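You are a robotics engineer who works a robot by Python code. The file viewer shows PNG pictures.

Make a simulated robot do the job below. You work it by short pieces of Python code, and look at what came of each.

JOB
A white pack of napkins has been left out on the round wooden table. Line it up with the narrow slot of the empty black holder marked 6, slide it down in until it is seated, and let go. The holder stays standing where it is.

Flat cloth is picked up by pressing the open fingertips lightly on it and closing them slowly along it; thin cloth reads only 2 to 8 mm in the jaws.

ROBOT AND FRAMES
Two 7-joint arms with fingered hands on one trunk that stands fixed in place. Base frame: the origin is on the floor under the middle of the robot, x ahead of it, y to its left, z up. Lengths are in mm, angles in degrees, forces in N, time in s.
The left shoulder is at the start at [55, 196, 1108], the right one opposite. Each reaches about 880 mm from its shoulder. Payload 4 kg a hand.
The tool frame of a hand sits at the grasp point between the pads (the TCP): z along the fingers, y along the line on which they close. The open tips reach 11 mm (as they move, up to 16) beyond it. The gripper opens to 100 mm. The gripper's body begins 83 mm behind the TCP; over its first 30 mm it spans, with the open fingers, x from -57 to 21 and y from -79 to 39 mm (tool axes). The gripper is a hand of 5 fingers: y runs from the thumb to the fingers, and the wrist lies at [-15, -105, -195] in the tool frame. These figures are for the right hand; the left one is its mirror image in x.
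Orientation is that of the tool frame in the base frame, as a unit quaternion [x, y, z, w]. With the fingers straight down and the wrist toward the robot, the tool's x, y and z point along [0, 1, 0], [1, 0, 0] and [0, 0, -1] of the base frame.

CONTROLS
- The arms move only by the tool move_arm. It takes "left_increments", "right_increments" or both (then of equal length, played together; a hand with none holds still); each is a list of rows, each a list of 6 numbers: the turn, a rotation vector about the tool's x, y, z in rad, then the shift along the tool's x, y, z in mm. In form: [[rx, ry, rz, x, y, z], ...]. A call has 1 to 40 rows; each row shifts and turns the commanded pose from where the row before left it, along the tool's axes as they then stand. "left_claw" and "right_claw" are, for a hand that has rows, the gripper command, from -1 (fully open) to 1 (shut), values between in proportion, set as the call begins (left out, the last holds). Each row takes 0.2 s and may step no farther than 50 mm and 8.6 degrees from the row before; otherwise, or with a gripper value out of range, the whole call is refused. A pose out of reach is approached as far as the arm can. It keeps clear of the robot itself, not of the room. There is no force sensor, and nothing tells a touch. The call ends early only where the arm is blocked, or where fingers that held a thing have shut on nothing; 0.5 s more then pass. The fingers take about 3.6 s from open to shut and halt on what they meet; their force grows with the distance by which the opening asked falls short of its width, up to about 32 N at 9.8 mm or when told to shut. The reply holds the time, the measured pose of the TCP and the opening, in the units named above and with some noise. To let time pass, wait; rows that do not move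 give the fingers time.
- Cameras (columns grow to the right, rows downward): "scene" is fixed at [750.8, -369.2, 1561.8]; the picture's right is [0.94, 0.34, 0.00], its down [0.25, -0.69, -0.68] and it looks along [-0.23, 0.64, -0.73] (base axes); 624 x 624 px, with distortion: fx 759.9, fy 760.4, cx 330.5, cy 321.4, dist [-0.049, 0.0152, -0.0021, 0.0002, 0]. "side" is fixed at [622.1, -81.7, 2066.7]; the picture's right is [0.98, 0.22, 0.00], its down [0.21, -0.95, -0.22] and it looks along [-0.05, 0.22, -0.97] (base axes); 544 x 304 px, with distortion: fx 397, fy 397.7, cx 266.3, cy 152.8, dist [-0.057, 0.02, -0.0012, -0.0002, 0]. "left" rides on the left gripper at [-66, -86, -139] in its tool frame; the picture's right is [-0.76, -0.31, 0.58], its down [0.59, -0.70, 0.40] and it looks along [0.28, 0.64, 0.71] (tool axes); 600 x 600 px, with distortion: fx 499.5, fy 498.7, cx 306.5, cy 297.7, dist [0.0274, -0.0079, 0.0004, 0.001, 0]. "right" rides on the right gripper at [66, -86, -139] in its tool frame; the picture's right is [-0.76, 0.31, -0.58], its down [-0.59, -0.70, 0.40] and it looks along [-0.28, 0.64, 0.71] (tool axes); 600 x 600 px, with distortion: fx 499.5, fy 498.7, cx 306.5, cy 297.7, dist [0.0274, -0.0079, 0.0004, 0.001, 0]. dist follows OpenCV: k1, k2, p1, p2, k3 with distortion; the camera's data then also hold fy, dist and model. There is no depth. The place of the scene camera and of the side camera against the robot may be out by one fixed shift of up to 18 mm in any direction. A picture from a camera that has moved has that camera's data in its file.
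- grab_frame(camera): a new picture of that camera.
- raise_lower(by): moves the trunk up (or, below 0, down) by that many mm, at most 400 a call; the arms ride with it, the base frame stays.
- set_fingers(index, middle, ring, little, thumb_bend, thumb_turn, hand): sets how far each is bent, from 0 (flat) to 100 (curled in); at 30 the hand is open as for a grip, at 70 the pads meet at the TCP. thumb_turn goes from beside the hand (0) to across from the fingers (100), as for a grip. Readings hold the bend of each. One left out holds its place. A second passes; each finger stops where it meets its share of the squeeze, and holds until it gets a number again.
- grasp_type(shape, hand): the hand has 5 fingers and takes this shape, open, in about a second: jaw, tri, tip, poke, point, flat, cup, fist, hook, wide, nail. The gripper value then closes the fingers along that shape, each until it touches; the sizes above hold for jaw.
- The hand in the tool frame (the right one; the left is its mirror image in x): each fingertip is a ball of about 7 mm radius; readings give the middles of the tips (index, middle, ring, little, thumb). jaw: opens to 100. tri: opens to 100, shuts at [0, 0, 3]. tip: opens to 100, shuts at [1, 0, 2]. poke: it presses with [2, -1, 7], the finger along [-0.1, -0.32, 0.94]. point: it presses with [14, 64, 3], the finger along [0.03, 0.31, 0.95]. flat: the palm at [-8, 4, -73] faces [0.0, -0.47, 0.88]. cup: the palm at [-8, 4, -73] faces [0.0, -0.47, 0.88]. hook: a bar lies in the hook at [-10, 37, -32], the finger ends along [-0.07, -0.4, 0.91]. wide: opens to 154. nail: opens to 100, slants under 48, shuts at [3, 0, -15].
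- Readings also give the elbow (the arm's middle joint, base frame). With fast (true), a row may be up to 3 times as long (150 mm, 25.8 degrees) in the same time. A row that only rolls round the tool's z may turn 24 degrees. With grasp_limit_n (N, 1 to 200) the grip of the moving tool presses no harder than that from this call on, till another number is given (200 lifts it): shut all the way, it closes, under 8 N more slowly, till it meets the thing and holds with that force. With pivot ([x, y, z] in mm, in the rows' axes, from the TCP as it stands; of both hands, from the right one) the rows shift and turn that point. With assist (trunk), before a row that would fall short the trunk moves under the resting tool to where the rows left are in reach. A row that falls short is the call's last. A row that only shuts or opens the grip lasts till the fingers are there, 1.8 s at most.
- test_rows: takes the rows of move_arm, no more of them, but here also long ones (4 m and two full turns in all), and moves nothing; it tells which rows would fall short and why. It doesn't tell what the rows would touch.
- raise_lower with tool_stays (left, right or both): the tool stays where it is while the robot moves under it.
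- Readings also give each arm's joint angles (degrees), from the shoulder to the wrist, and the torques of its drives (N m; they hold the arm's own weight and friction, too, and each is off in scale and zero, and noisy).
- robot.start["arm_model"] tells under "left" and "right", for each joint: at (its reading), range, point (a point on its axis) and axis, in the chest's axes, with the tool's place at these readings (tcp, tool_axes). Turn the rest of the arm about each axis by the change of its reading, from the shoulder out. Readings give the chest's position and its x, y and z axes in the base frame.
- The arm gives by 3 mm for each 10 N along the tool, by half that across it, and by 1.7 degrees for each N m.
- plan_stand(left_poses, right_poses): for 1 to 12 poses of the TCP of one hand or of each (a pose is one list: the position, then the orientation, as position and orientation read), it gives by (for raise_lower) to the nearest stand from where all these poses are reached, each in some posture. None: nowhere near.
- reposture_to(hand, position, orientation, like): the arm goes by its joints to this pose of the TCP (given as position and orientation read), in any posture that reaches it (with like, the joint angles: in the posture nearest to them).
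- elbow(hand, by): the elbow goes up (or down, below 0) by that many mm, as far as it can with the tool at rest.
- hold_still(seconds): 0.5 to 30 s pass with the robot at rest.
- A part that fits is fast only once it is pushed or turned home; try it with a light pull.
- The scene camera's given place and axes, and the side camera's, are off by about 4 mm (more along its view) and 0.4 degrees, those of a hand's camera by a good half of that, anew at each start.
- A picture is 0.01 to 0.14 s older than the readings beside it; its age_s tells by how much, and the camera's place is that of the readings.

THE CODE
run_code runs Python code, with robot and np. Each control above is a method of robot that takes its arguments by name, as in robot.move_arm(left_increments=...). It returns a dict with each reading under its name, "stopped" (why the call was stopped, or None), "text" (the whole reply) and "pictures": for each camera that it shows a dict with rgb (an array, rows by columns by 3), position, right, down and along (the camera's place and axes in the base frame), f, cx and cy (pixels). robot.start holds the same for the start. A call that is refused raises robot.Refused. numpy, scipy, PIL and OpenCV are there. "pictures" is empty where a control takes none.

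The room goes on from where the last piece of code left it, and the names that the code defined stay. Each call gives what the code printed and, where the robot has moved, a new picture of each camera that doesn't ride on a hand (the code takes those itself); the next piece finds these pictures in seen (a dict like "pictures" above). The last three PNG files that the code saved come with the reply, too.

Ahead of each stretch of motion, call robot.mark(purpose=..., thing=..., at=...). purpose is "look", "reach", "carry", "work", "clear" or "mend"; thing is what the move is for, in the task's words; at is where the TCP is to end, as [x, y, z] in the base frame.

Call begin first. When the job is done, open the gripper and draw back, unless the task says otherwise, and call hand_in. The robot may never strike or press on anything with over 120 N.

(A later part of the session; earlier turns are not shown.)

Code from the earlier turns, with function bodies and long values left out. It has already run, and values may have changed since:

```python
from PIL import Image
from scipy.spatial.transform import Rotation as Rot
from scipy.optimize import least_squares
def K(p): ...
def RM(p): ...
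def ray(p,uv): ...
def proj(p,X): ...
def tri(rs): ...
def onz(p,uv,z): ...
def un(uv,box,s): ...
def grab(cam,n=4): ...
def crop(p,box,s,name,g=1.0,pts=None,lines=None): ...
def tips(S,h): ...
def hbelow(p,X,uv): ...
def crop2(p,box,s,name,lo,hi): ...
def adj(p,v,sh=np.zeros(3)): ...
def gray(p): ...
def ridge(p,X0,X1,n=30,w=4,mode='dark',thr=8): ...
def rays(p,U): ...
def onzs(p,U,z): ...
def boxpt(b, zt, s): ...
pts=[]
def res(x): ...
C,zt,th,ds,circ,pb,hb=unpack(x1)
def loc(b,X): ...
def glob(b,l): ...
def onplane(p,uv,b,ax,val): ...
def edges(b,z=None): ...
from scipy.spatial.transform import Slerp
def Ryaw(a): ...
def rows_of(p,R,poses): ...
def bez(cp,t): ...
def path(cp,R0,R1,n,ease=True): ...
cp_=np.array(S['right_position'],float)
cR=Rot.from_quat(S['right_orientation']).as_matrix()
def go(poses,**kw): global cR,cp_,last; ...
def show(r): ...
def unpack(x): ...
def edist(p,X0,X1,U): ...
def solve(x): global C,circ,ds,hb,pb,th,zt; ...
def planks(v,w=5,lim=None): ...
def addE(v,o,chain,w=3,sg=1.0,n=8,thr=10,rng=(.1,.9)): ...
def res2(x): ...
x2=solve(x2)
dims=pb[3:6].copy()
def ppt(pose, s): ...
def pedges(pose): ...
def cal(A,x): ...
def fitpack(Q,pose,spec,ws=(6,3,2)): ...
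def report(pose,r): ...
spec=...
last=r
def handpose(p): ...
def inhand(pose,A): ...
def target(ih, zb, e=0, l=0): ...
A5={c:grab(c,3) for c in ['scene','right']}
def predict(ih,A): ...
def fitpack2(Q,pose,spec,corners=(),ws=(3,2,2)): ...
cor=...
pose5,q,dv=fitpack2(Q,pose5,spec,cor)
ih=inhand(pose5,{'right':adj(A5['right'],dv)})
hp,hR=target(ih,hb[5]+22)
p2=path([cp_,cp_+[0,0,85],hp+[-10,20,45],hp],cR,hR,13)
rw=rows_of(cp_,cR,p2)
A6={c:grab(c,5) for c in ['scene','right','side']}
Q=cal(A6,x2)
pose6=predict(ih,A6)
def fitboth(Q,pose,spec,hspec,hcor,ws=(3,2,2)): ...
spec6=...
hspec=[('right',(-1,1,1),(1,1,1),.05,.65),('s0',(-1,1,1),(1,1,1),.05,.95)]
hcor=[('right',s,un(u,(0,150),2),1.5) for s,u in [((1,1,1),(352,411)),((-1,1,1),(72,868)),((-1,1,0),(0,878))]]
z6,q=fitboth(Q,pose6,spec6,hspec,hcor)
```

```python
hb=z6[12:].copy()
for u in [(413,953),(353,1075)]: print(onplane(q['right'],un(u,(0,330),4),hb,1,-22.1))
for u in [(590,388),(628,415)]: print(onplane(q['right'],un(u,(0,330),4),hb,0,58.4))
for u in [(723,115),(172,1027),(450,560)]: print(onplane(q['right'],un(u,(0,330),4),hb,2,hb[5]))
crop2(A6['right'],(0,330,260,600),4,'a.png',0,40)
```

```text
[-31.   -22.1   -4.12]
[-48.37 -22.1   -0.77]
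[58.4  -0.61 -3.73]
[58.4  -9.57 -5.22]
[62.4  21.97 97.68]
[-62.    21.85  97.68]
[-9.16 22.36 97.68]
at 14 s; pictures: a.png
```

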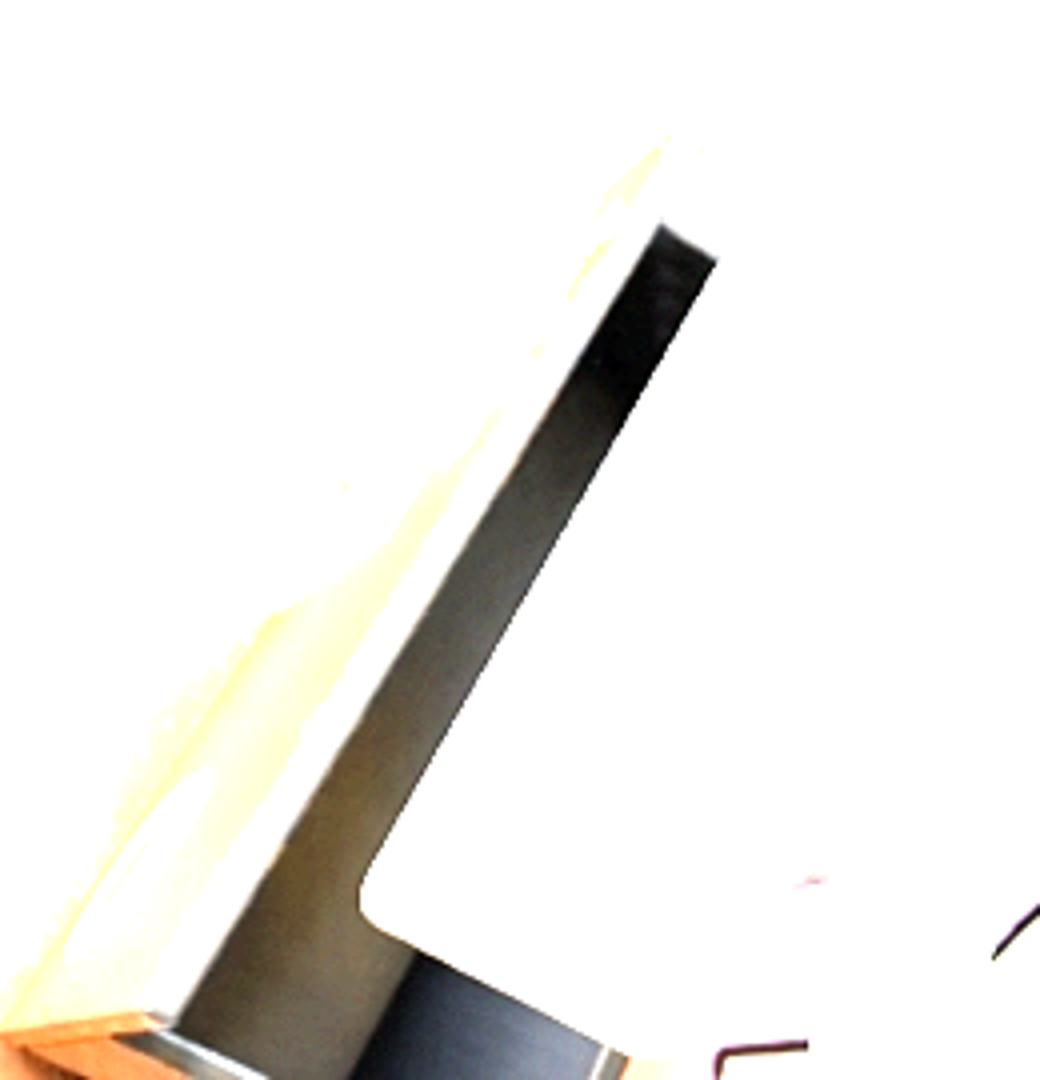

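```python
d=glob(hb,[1.2,0.1,0])-glob(hb,[0,0,0])
dzs=np.cumsum([4,7,8,9,11,13,14,14,13,10,7.5,5,3.5,2,1.5]);print(dzs[-1])
p3=[(cp_+d*min(1,(i+1)/2)-[0,0,z],cR) for i,z in enumerate(dzs)]
robot.mark(purpose='carry',thing='white pack of napkins',at=[float(v) for v in p3[-1][0]])
r=go(p3)
A7={c:grab(c,4) for c in ['scene','right']}
Q=cal(A7,x2);ih6=inhand(z6[:6],{'right':adj(A6['right'],z6[6:12])});pose7=predict(ih6,A7)
print(handpose(A7['right'])[0]-cp_,loc(hb,ppt(pose7,(0,0,0))))
crop(Q['right'],(0,150,450,600),2,'b.png',.6,lines=[proj(Q['right'],e) for e in pedges(pose7)+edges(hb)])
crop(Q['scene'],(330,470,530,624),5,'c.png',.7,lines=[proj(Q['scene'],e) for e in pedges(pose7)+edges(hb)])
Image.fromarray(np.dstack([A6['right']['rgb'][:,:,1],A7['right']['rgb'][:,:,1],A7['right']['rgb'][:,:,1]])).crop((100,200,450,600)).resize((1050,1200),Image.BICUBIC).save('a.png')
```

```text
122.5
stopped None t 17.3 pos [734.6, -2.2, 847.3] err [-1.26 -0.05  1.09] rot err [ 0.03 -0.2  -0.01]
  gripper_width 99.3
  bend [38.0, 39.0, 5.0, 6.0, 1.0, 100.0]
  fingertips [[6.1, 47.7, 1.6], [-11.1, 44.4, 5.1], [-31.0, 88.5, -18.9], [-51.1, 68.8, -34.6], [4.5, -66.2, 0.0]]
  joint angles [89.1, 15.4, -87.2, 55.0, 80.0, -47.7, 6.8]
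  joint torques [22.99, -0.59, 5.71, 0.93, 0.08, 0.47, -0.1]
[-0.9  -0.86  2.58] [-0.38 -0.98  1.33]
at 17 s; pictures: scene, side, b.png, c.png, a.png
```

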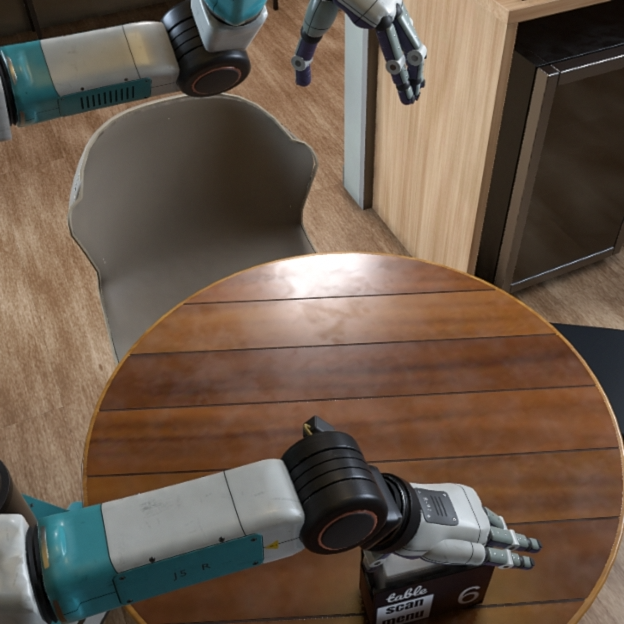

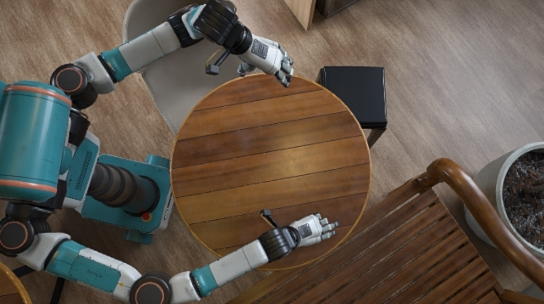

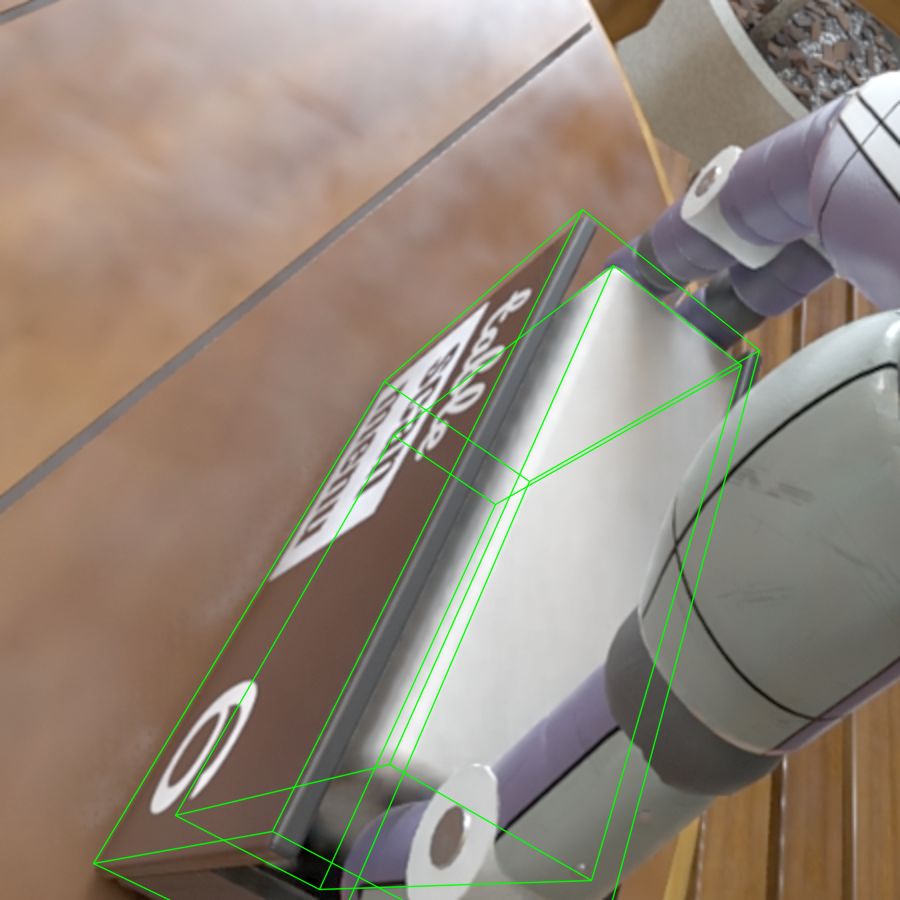

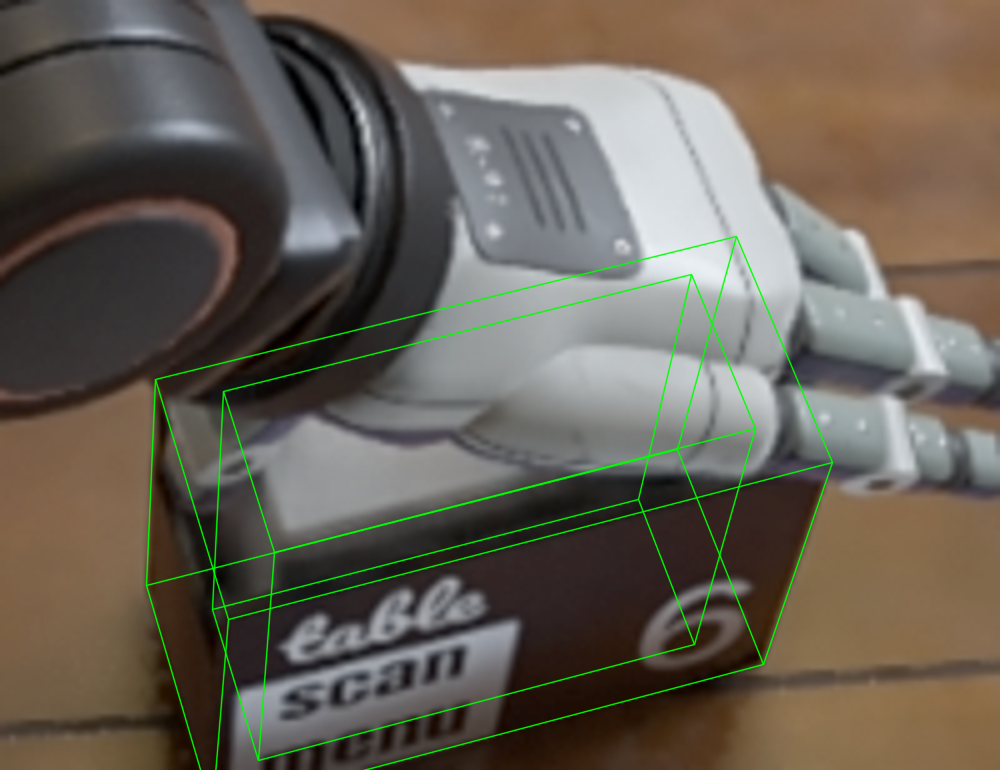

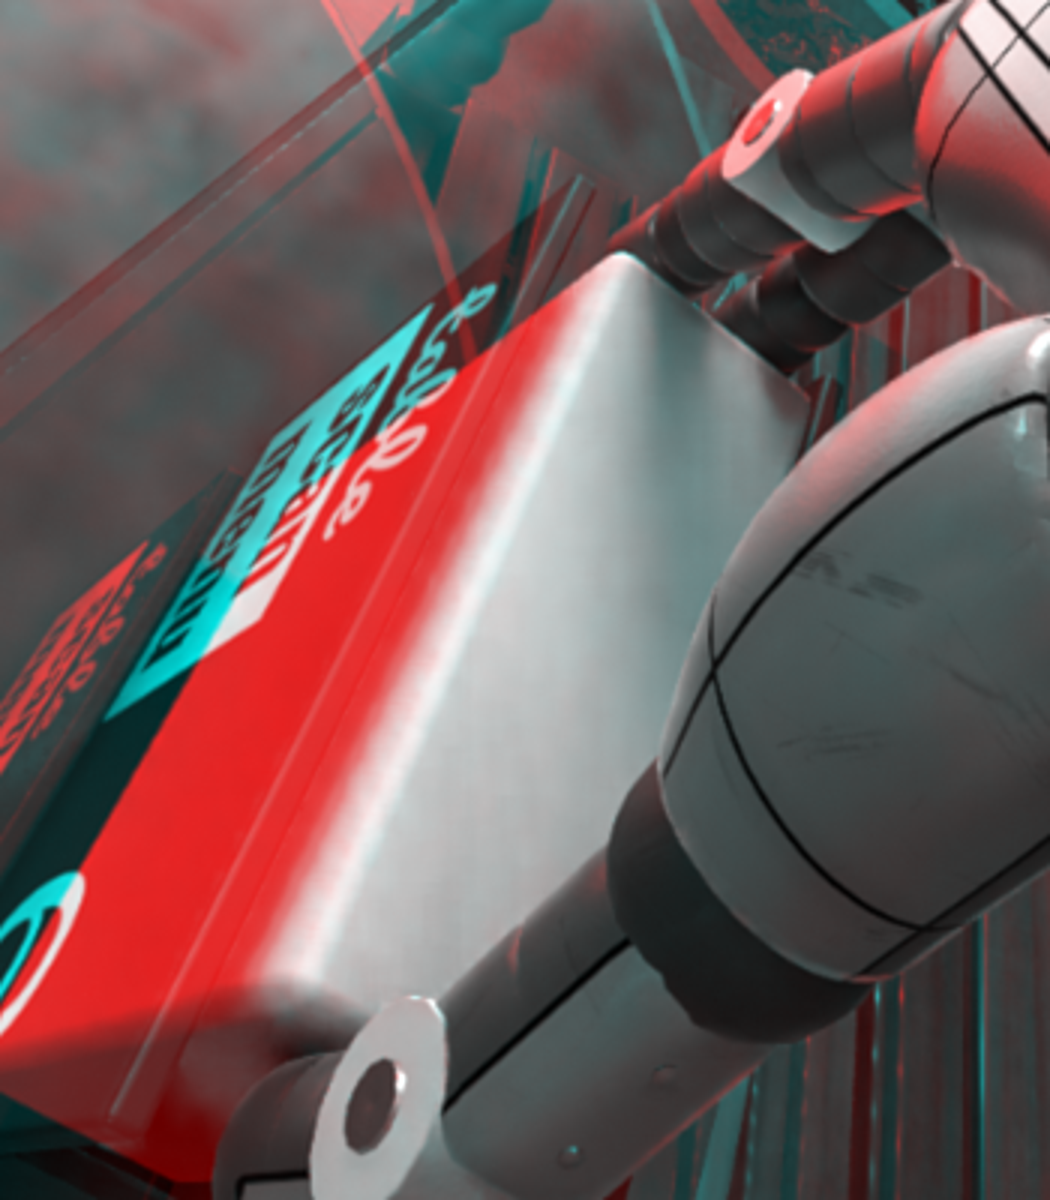

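```python
crop(A7['right'],(260,240,400,360),8,'a.png',.5)
crop(A7['right'],(30,500,230,600),5,'b.png',.5)
obs=[(s,un(u,(0,150),2)) for s,u in [((1,1,1),(586,213)),((-1,1,1),(270,848)),((-1,1,0),(93,868)),((1,1,0),(385,384)),((1,-1,1),(760,353))]]
f=lambda v:np.concatenate([proj(adj(Q['right'],v),boxpt(hb,zt,s))[0]-u for s,u in obs]+[v/[.3,.3,.3,3,3,3]])
so=least_squares(f,np.zeros(6));print(so.x,so.fun)
ps=predict(ih6,{'right':adj(A7['right'],so.x)})
print([loc(hb,ppt(ps,(a,b,0))) for a in(-1,1) for b in (-1,1)])
```

```text
[-0.31 -0.14 -0.02  0.09 -2.03  1.48] [-0.88 -0.04  0.19 -0.82 -0.18  0.77 -0.18 -0.37  0.96  0.82 -1.03 -0.46
 -0.08  0.03 -0.68  0.49]
[array([-48.59, -17.51,   0.74]), array([-48.43,  17.05,   0.5 ]), array([ 49.65, -17.96,   1.07]), array([49.81, 16.6 ,  0.83])]
at 17 s; pictures: a.png, b.png
```

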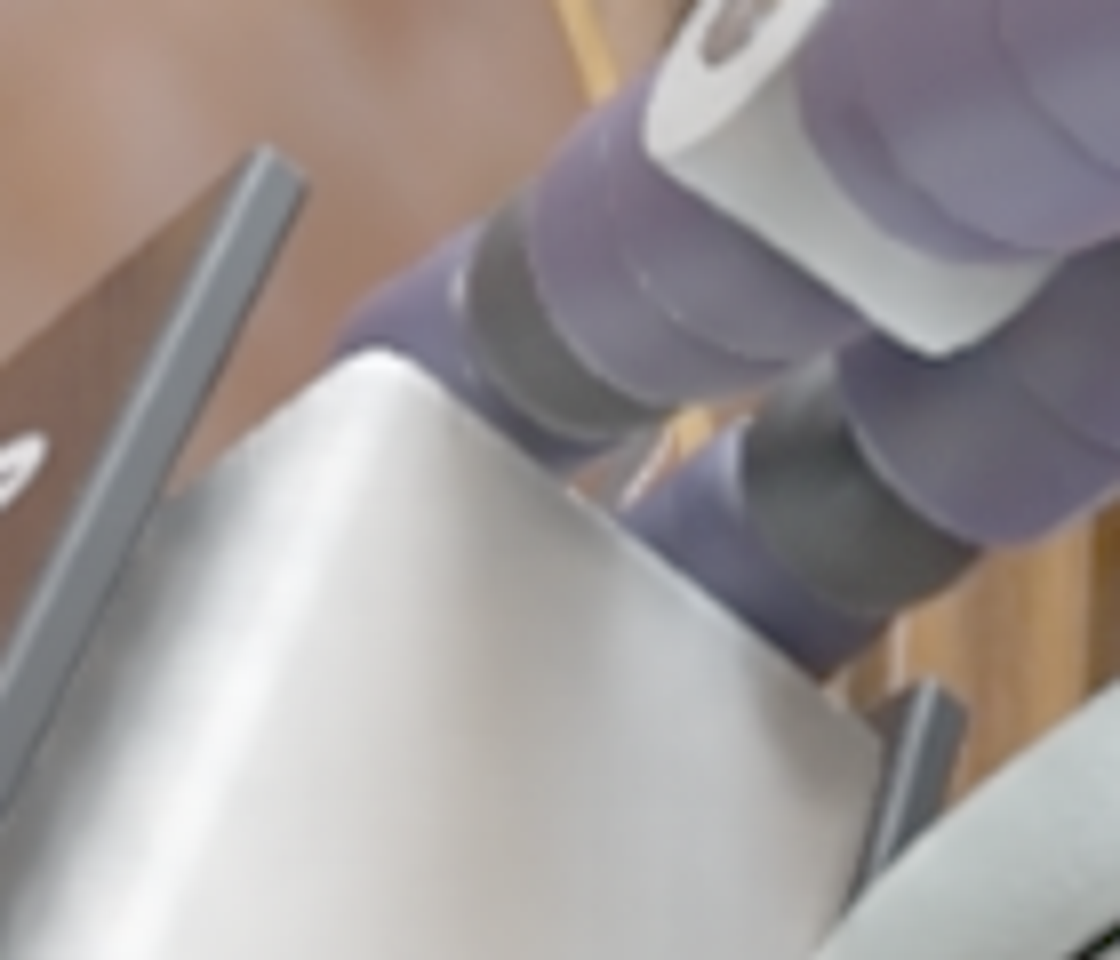

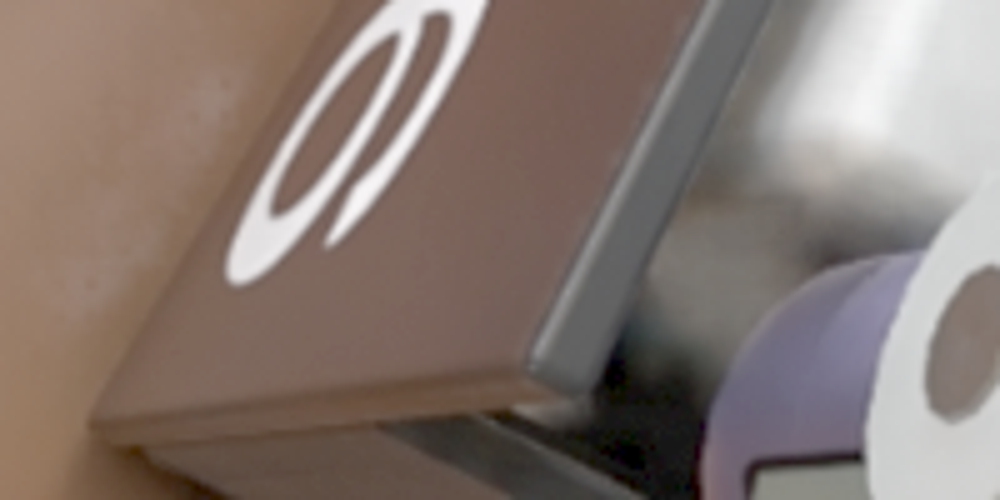

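```python
endp=np.array([660.,-130.,1040.])
robot.mark(purpose='clear',thing='white pack of napkins',at=[float(v) for v in endp])
r=robot.set_fingers(index=25,middle=25,thumb_bend=16,hand='right');last=r;show(r)
A8={c:grab(c,3) for c in ['right']}
Image.fromarray(np.dstack([A7['right']['rgb'][:,:,1],A8['right']['rgb'][:,:,1],A8['right']['rgb'][:,:,1]])).crop((30,200,450,600)).resize((1050,1000),Image.BICUBIC).save('a.png')
crop(A8['right'],(0,150,450,600),2,'b.png',.6)
print([loc(hb,t) for t in tips(last,'right')])
```

```text
stopped None t 18.6 pos [735.5, -2.5, 847.4] err [-0.36 -0.35  1.19] rot err [ 0.03 -0.2  -0.01]
  gripper_width 113.1
  bend [25.0, 27.0, 5.0, 6.0, 5.0, 100.0]
  fingertips [[6.8, 64.6, -3.1], [-12.0, 62.7, 1.9], [-31.0, 88.5, -18.9], [-51.1, 68.8, -34.6], [-3.3, -63.5, -0.4]]
  joint angles [89.0, 15.4, -87.3, 55.1, 80.0, -47.7, 6.8]
  joint torques [23.99, 0.39, 6.17, 1.34, -0.05, 0.79, 0.0]
[array([74.02,  9.01, 97.52]), array([72.44, -9.74, 92.23]), array([ 97.71, -28.8 , 113.61]), array([ 77.69, -49.24, 128.43]), array([-53.84,  -2.04,  90.61])]
at 19 s; pictures: scene, side, a.png, b.png
```

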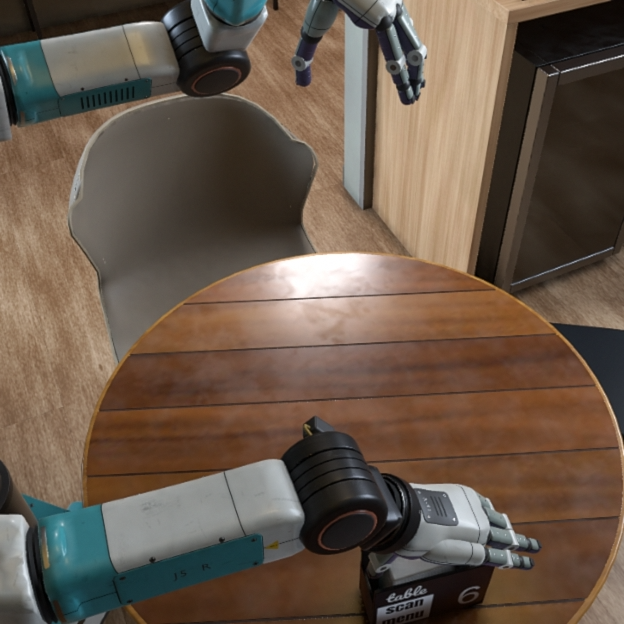

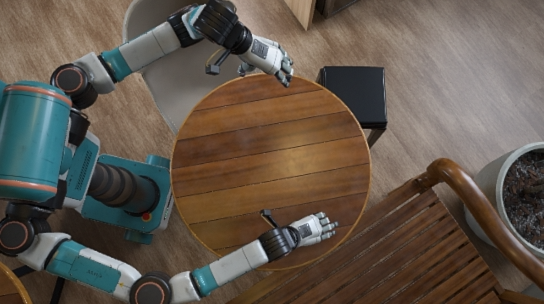

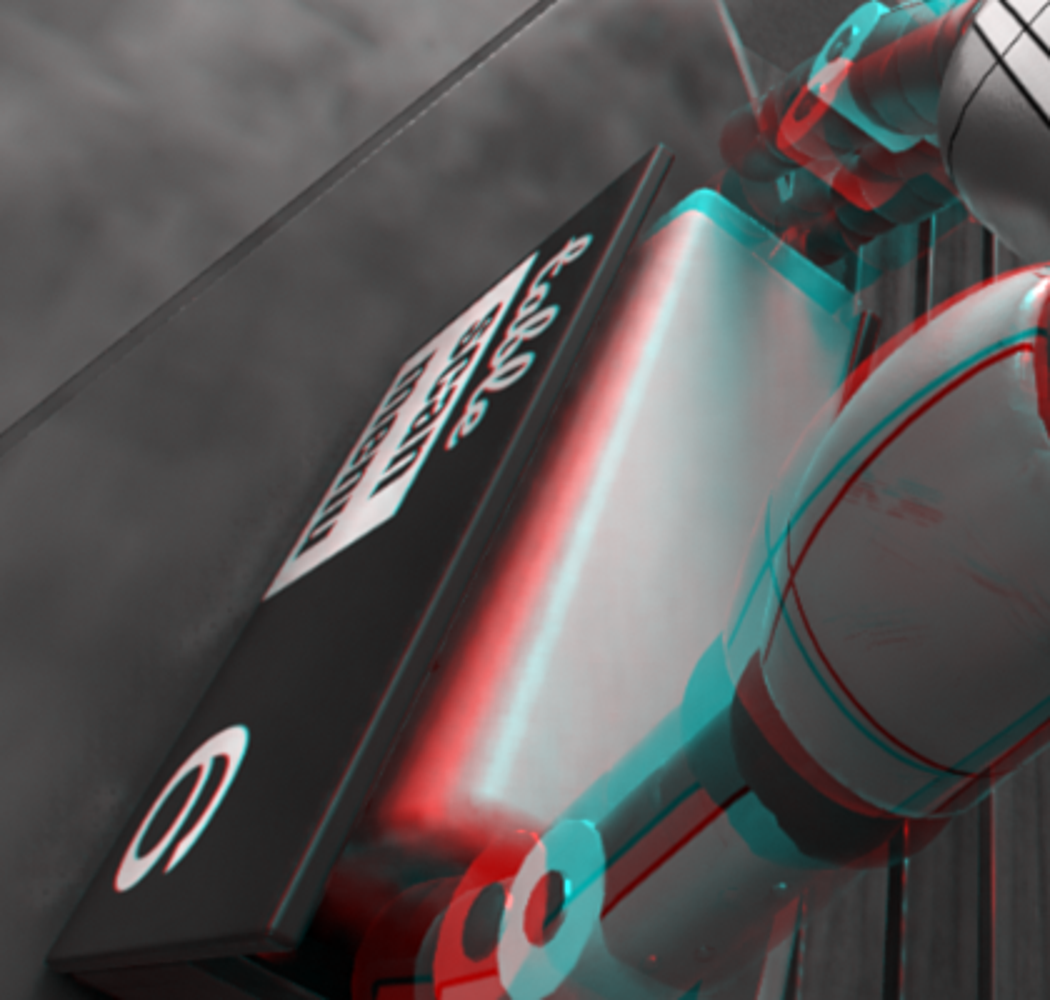

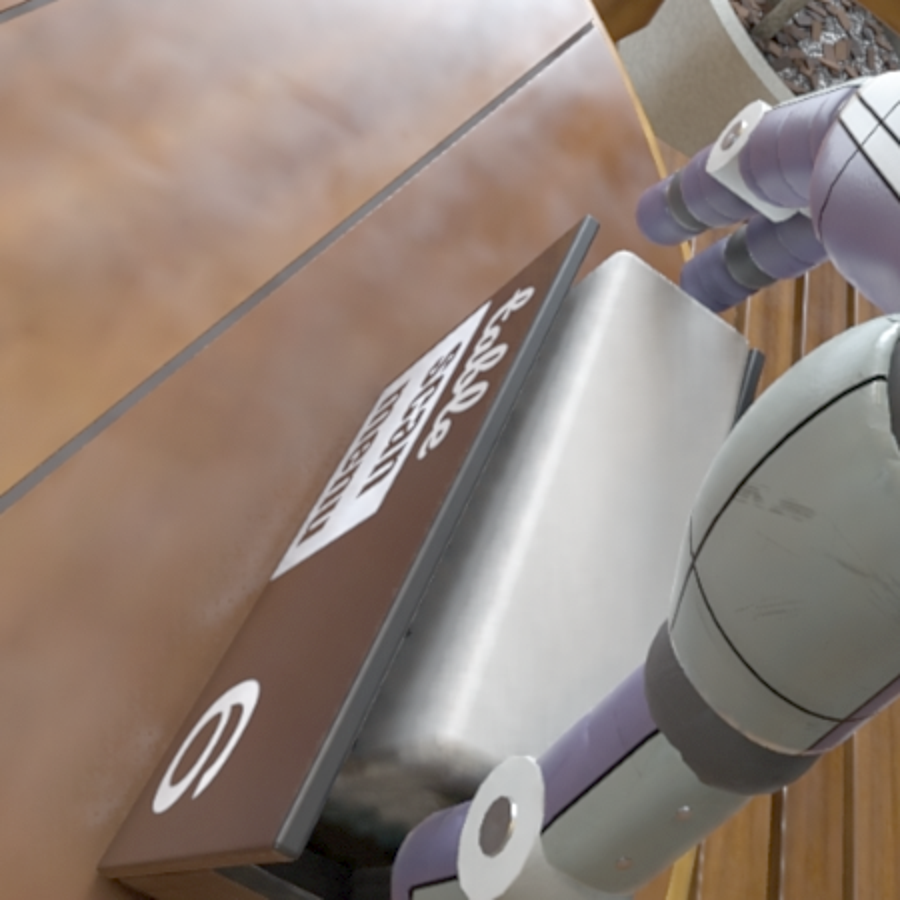

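```python
u=glob(hb,[1,0,0])-glob(hb,[0,0,0])
p4=[(cp_-u*a+[0,0,z],cR) for a,z in [(3,0.5),(4.5,4),(6,11),(8,22),(9,38)]]
b0=p4[-1][0]
p4+=[(bez([b0,b0+[0,0,70],endp+[15,30,-15],endp],t),Slerp([0,1],Rot.from_matrix([cR,Ryaw(20)]))(t).as_matrix()) for t in np.linspace(0,1,10)[1:]]
print(np.linalg.norm(np.array(rows_of(cp_,cR,p4))[:,3:],axis=1))
r=go(p4)
A9={c:grab(c,5) for c in ['scene','side','right']}
Q=cal(A9,x2)
hb0=unpack(x2)[-1]
crop(Q['scene'],(340,500,520,624),6,'a.png',.6,lines=[proj(Q['scene'],e) for e in edges(hb0)])
crop(Q['side'],(270,200,335,255),14,'b.png',.6,lines=[proj(Q['side'],e) for e in edges(hb0)])
Image.fromarray(A9['right']['rgb']).save('c.png')
```

```text
[ 3.04  3.81  7.16 11.18 16.03 23.58 25.03 26.7  27.8  27.91 26.82 24.4
 20.58 15.34]
stopped None t 21.9 pos [658.5, -131.2, 1041.7] err [-1.5 -1.2  1.7] rot err [-0.07 -0.09 -0.2 ]
  gripper_width 111.3
  bend [25.0, 25.0, 5.0, 6.0, 5.0, 100.0]
  fingertips [[7.1, 62.8, -2.5], [-10.7, 65.1, 2.5], [-31.0, 88.5, -18.9], [-51.1, 68.8, -34.6], [-2.9, -63.4, 1.2]]
  joint angles [107.6, 39.0, -85.2, 85.4, 80.5, -69.2, 28.7]
  joint torques [19.74, -1.28, 7.18, -0.64, -0.29, 0.57, -0.09]
at 22 s; pictures: scene, side, a.png, b.png, c.png
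```

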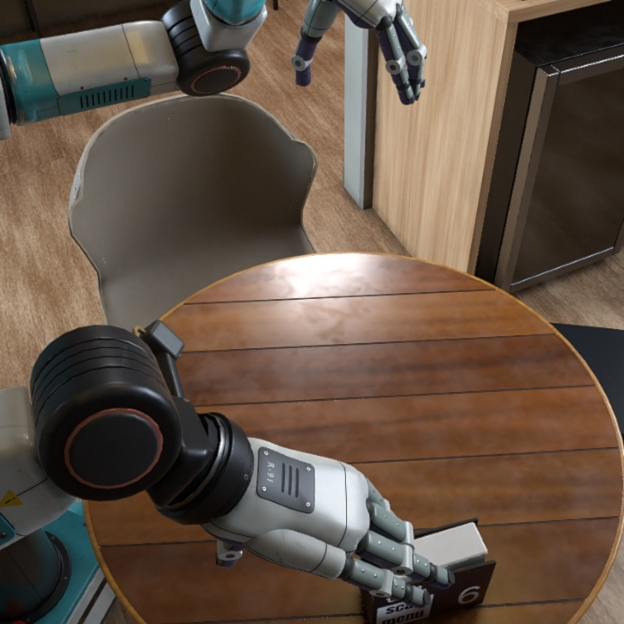

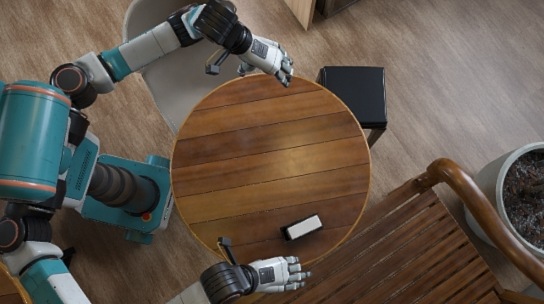

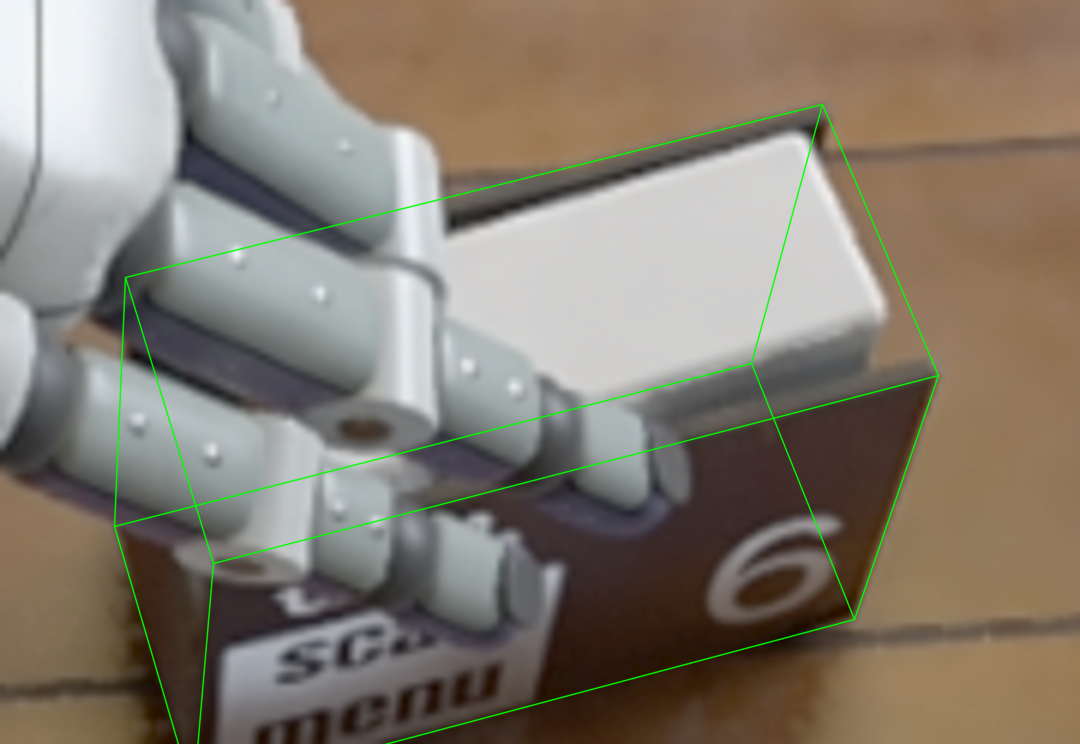

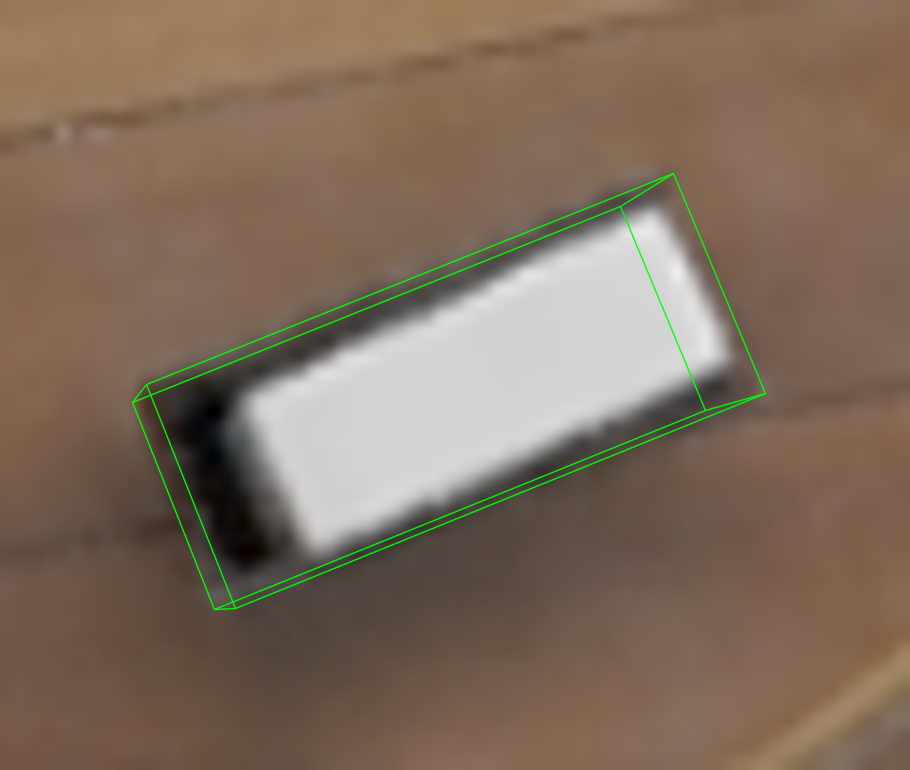

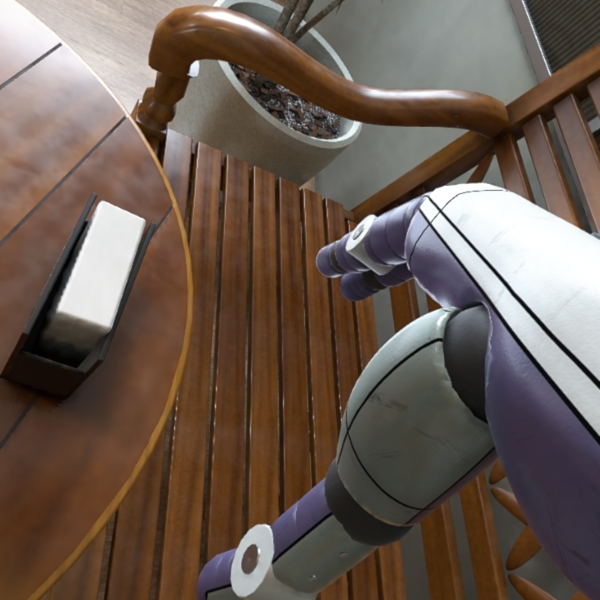

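```python
hobs=[((1,1,1),(92.5,192.5)),((1,-1,1),(157,224.5)),((-1,1,1),(18,347)),((-1,-1,1),(103,361))]
v=least_squares(lambda v:np.concatenate([proj(adj(Q['right'],v),boxpt(hb,zt,s))[0]-u for s,u in hobs]+[v/[.2,.2,.2,1.5,1.5,1.5]]),np.zeros(6)).x
qr=adj(Q['right'],v)
obs={(1,1,1):[(Q['scene'],un((801,126),(340,500),6)),(Q['side'],un((657,200),(270,200),14)),(qr,(100,199))],
(1,-1,1):[(Q['scene'],un((889,305),(340,500),6)),(Q['side'],un((732,362),(270,200),14)),(qr,(145.5,220))],
(-1,1,1):[(Q['side'],un((242,403),(270,200),14)),(qr,(56,309))],
(-1,-1,1):[(Q['side'],un((315,560),(270,200),14)),(qr,(110.5,328))]}
for s,o in obs.items():
    X,e=tri([ray(*a) for a in o]);print(s,loc(hb,X),np.round(e,1))
print(dims)
crop(qr,(0,180,180,410),5,'a.png',.7,lines=[proj(qr,e) for e in edges(hb)])
```

```text
(1, 1, 1) [ 54.79  19.51 106.15] [1.1 1.  0.9]
(1, -1, 1) [ 55.87 -16.37 107.58] [0.4 0.9 0.6]
(-1, 1, 1) [-45.55  14.23 118.56] [1.1 1.1]
(-1, -1, 1) [-42.68 -21.03 113.65] [1.9 1.9]
[ 98.24  34.56 102.62]
at 22 s; pictures: a.png
```

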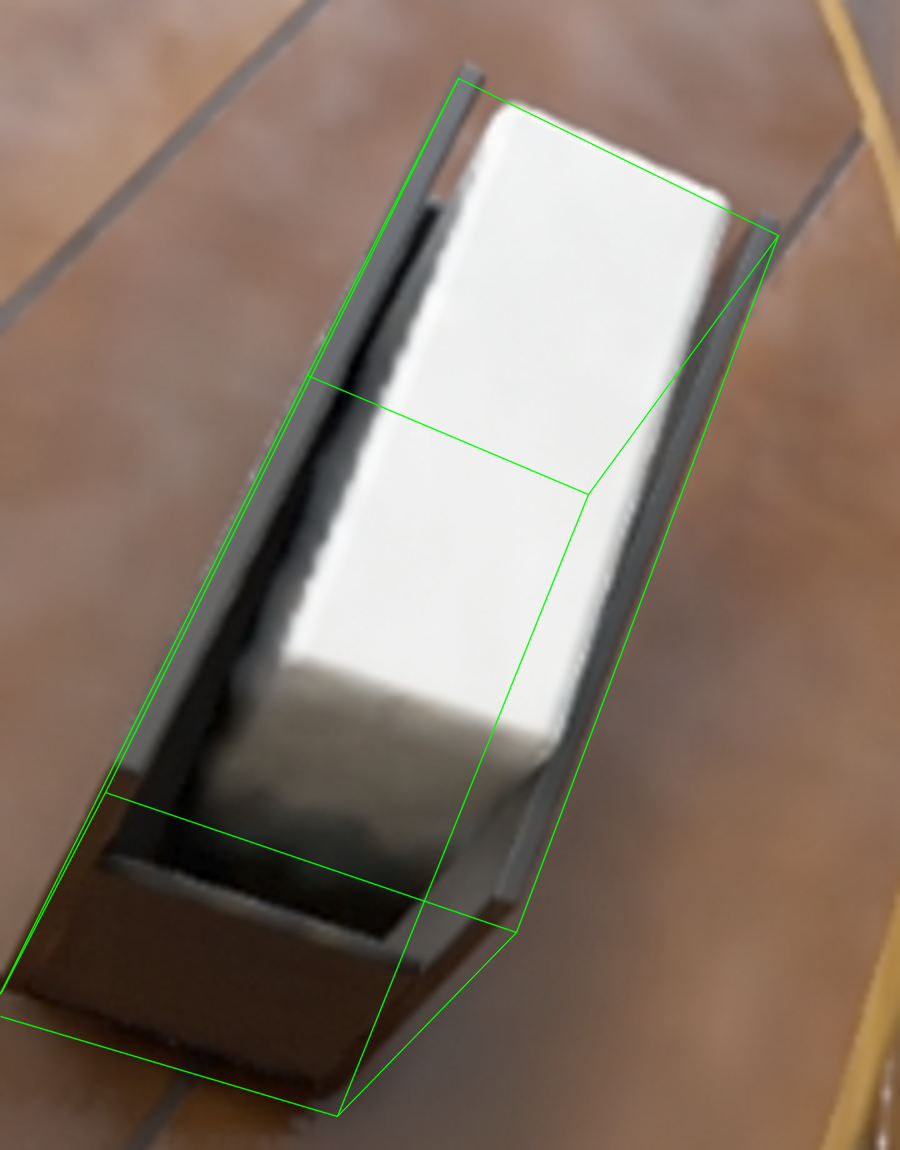

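```python
U=lambda u:un(u,(0,180),5)
hobs=[((1,1,1),U((465,60))),((1,-1,1),U((782,220))),((-1,1,1),U((115,763))),((-1,-1,1),U((520,903))),((-1,-1,0),U((340,1098)))]
so=least_squares(lambda v:np.concatenate([proj(adj(Q['right'],v),boxpt(hb,zt,s))[0]-u for s,u in hobs]+[v/[.2,.2,.2,1.5,1.5,1.5]]),np.zeros(6));print(so.fun)
qr=adj(Q['right'],so.x)
for s,u in [((1,1,1),(505,97)),((1,-1,1),(733,198)),((-1,1,1),(281,658)),((-1,-1,1),(553,745))]: obs[s][-1]=(qr,U(u))
for s,o in obs.items():
    X,e=tri([ray(*a) for a in o]);print(s,loc(hb,X),np.round(e,1))
so=least_squares(lambda z:np.concatenate([proj(c,ppt(z,s))[0]-u for s,o in obs.items() for c,u in o]),pose7)
print(Rot.from_rotvec(so.x[3:]).as_euler('ZYX',degrees=True),[loc(hb,ppt(so.x,(a,b,0))) for a in(-1,1) for b in (-1,1)],so.fun)
crop(qr,(0,180,180,410),5,'a.png',.5,lines=[proj(qr,e) for e in edges(hb)+pedges(so.x)])
```

```text
[-0.03  0.53 -0.2   0.08 -0.09  0.04 -0.    0.42  0.01 -1.2   0.29 -0.37
  0.18 -0.62 -0.02  0.32]
(1, 1, 1) [ 54.92  19.69 103.66] [0.2 0.9 1. ]
(1, -1, 1) [ 55.85 -16.45 106.18] [0.8 1.  0.6]
(-1, 1, 1) [-44.93  13.68 106.56] [0.3 0.3]
(-1, -1, 1) [-42.44 -21.97 105.3 ] [1.1 1.1]
[37.08  0.06 -1.45] [array([-42.57, -23.33,   3.66]), array([-44.27,  11.18,   2.78]), array([ 55.55, -18.5 ,   3.55]), array([53.85, 16.01,  2.68])] [-0.25  0.41 -0.08  0.74  0.32 -0.12 -0.27  0.42 -0.44 -0.33 -0.39 -0.72
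  0.14 -0.2   0.28  0.06 -0.21 -0.75 -0.14  0.01]
at 22 s; pictures: a.png
```

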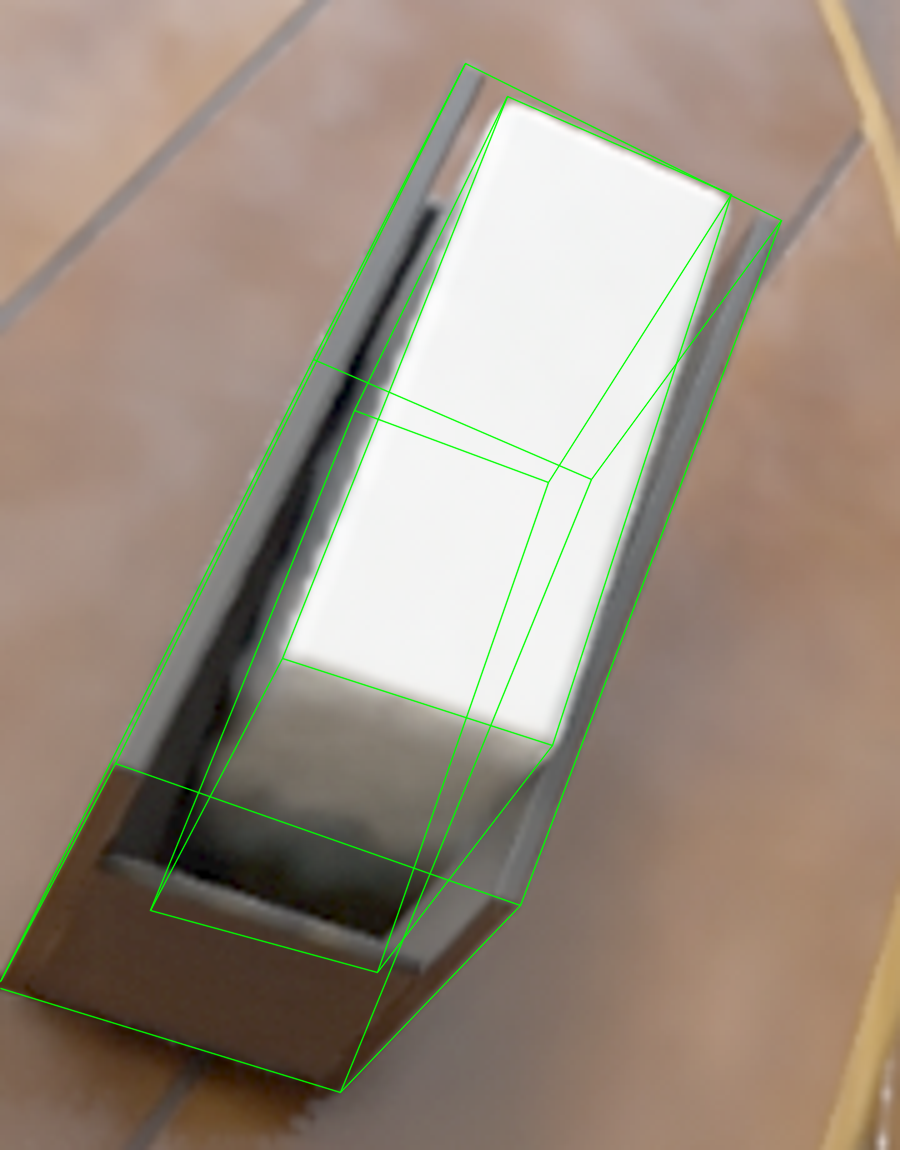

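Request:
hand_in()

```text
Handed in.
```

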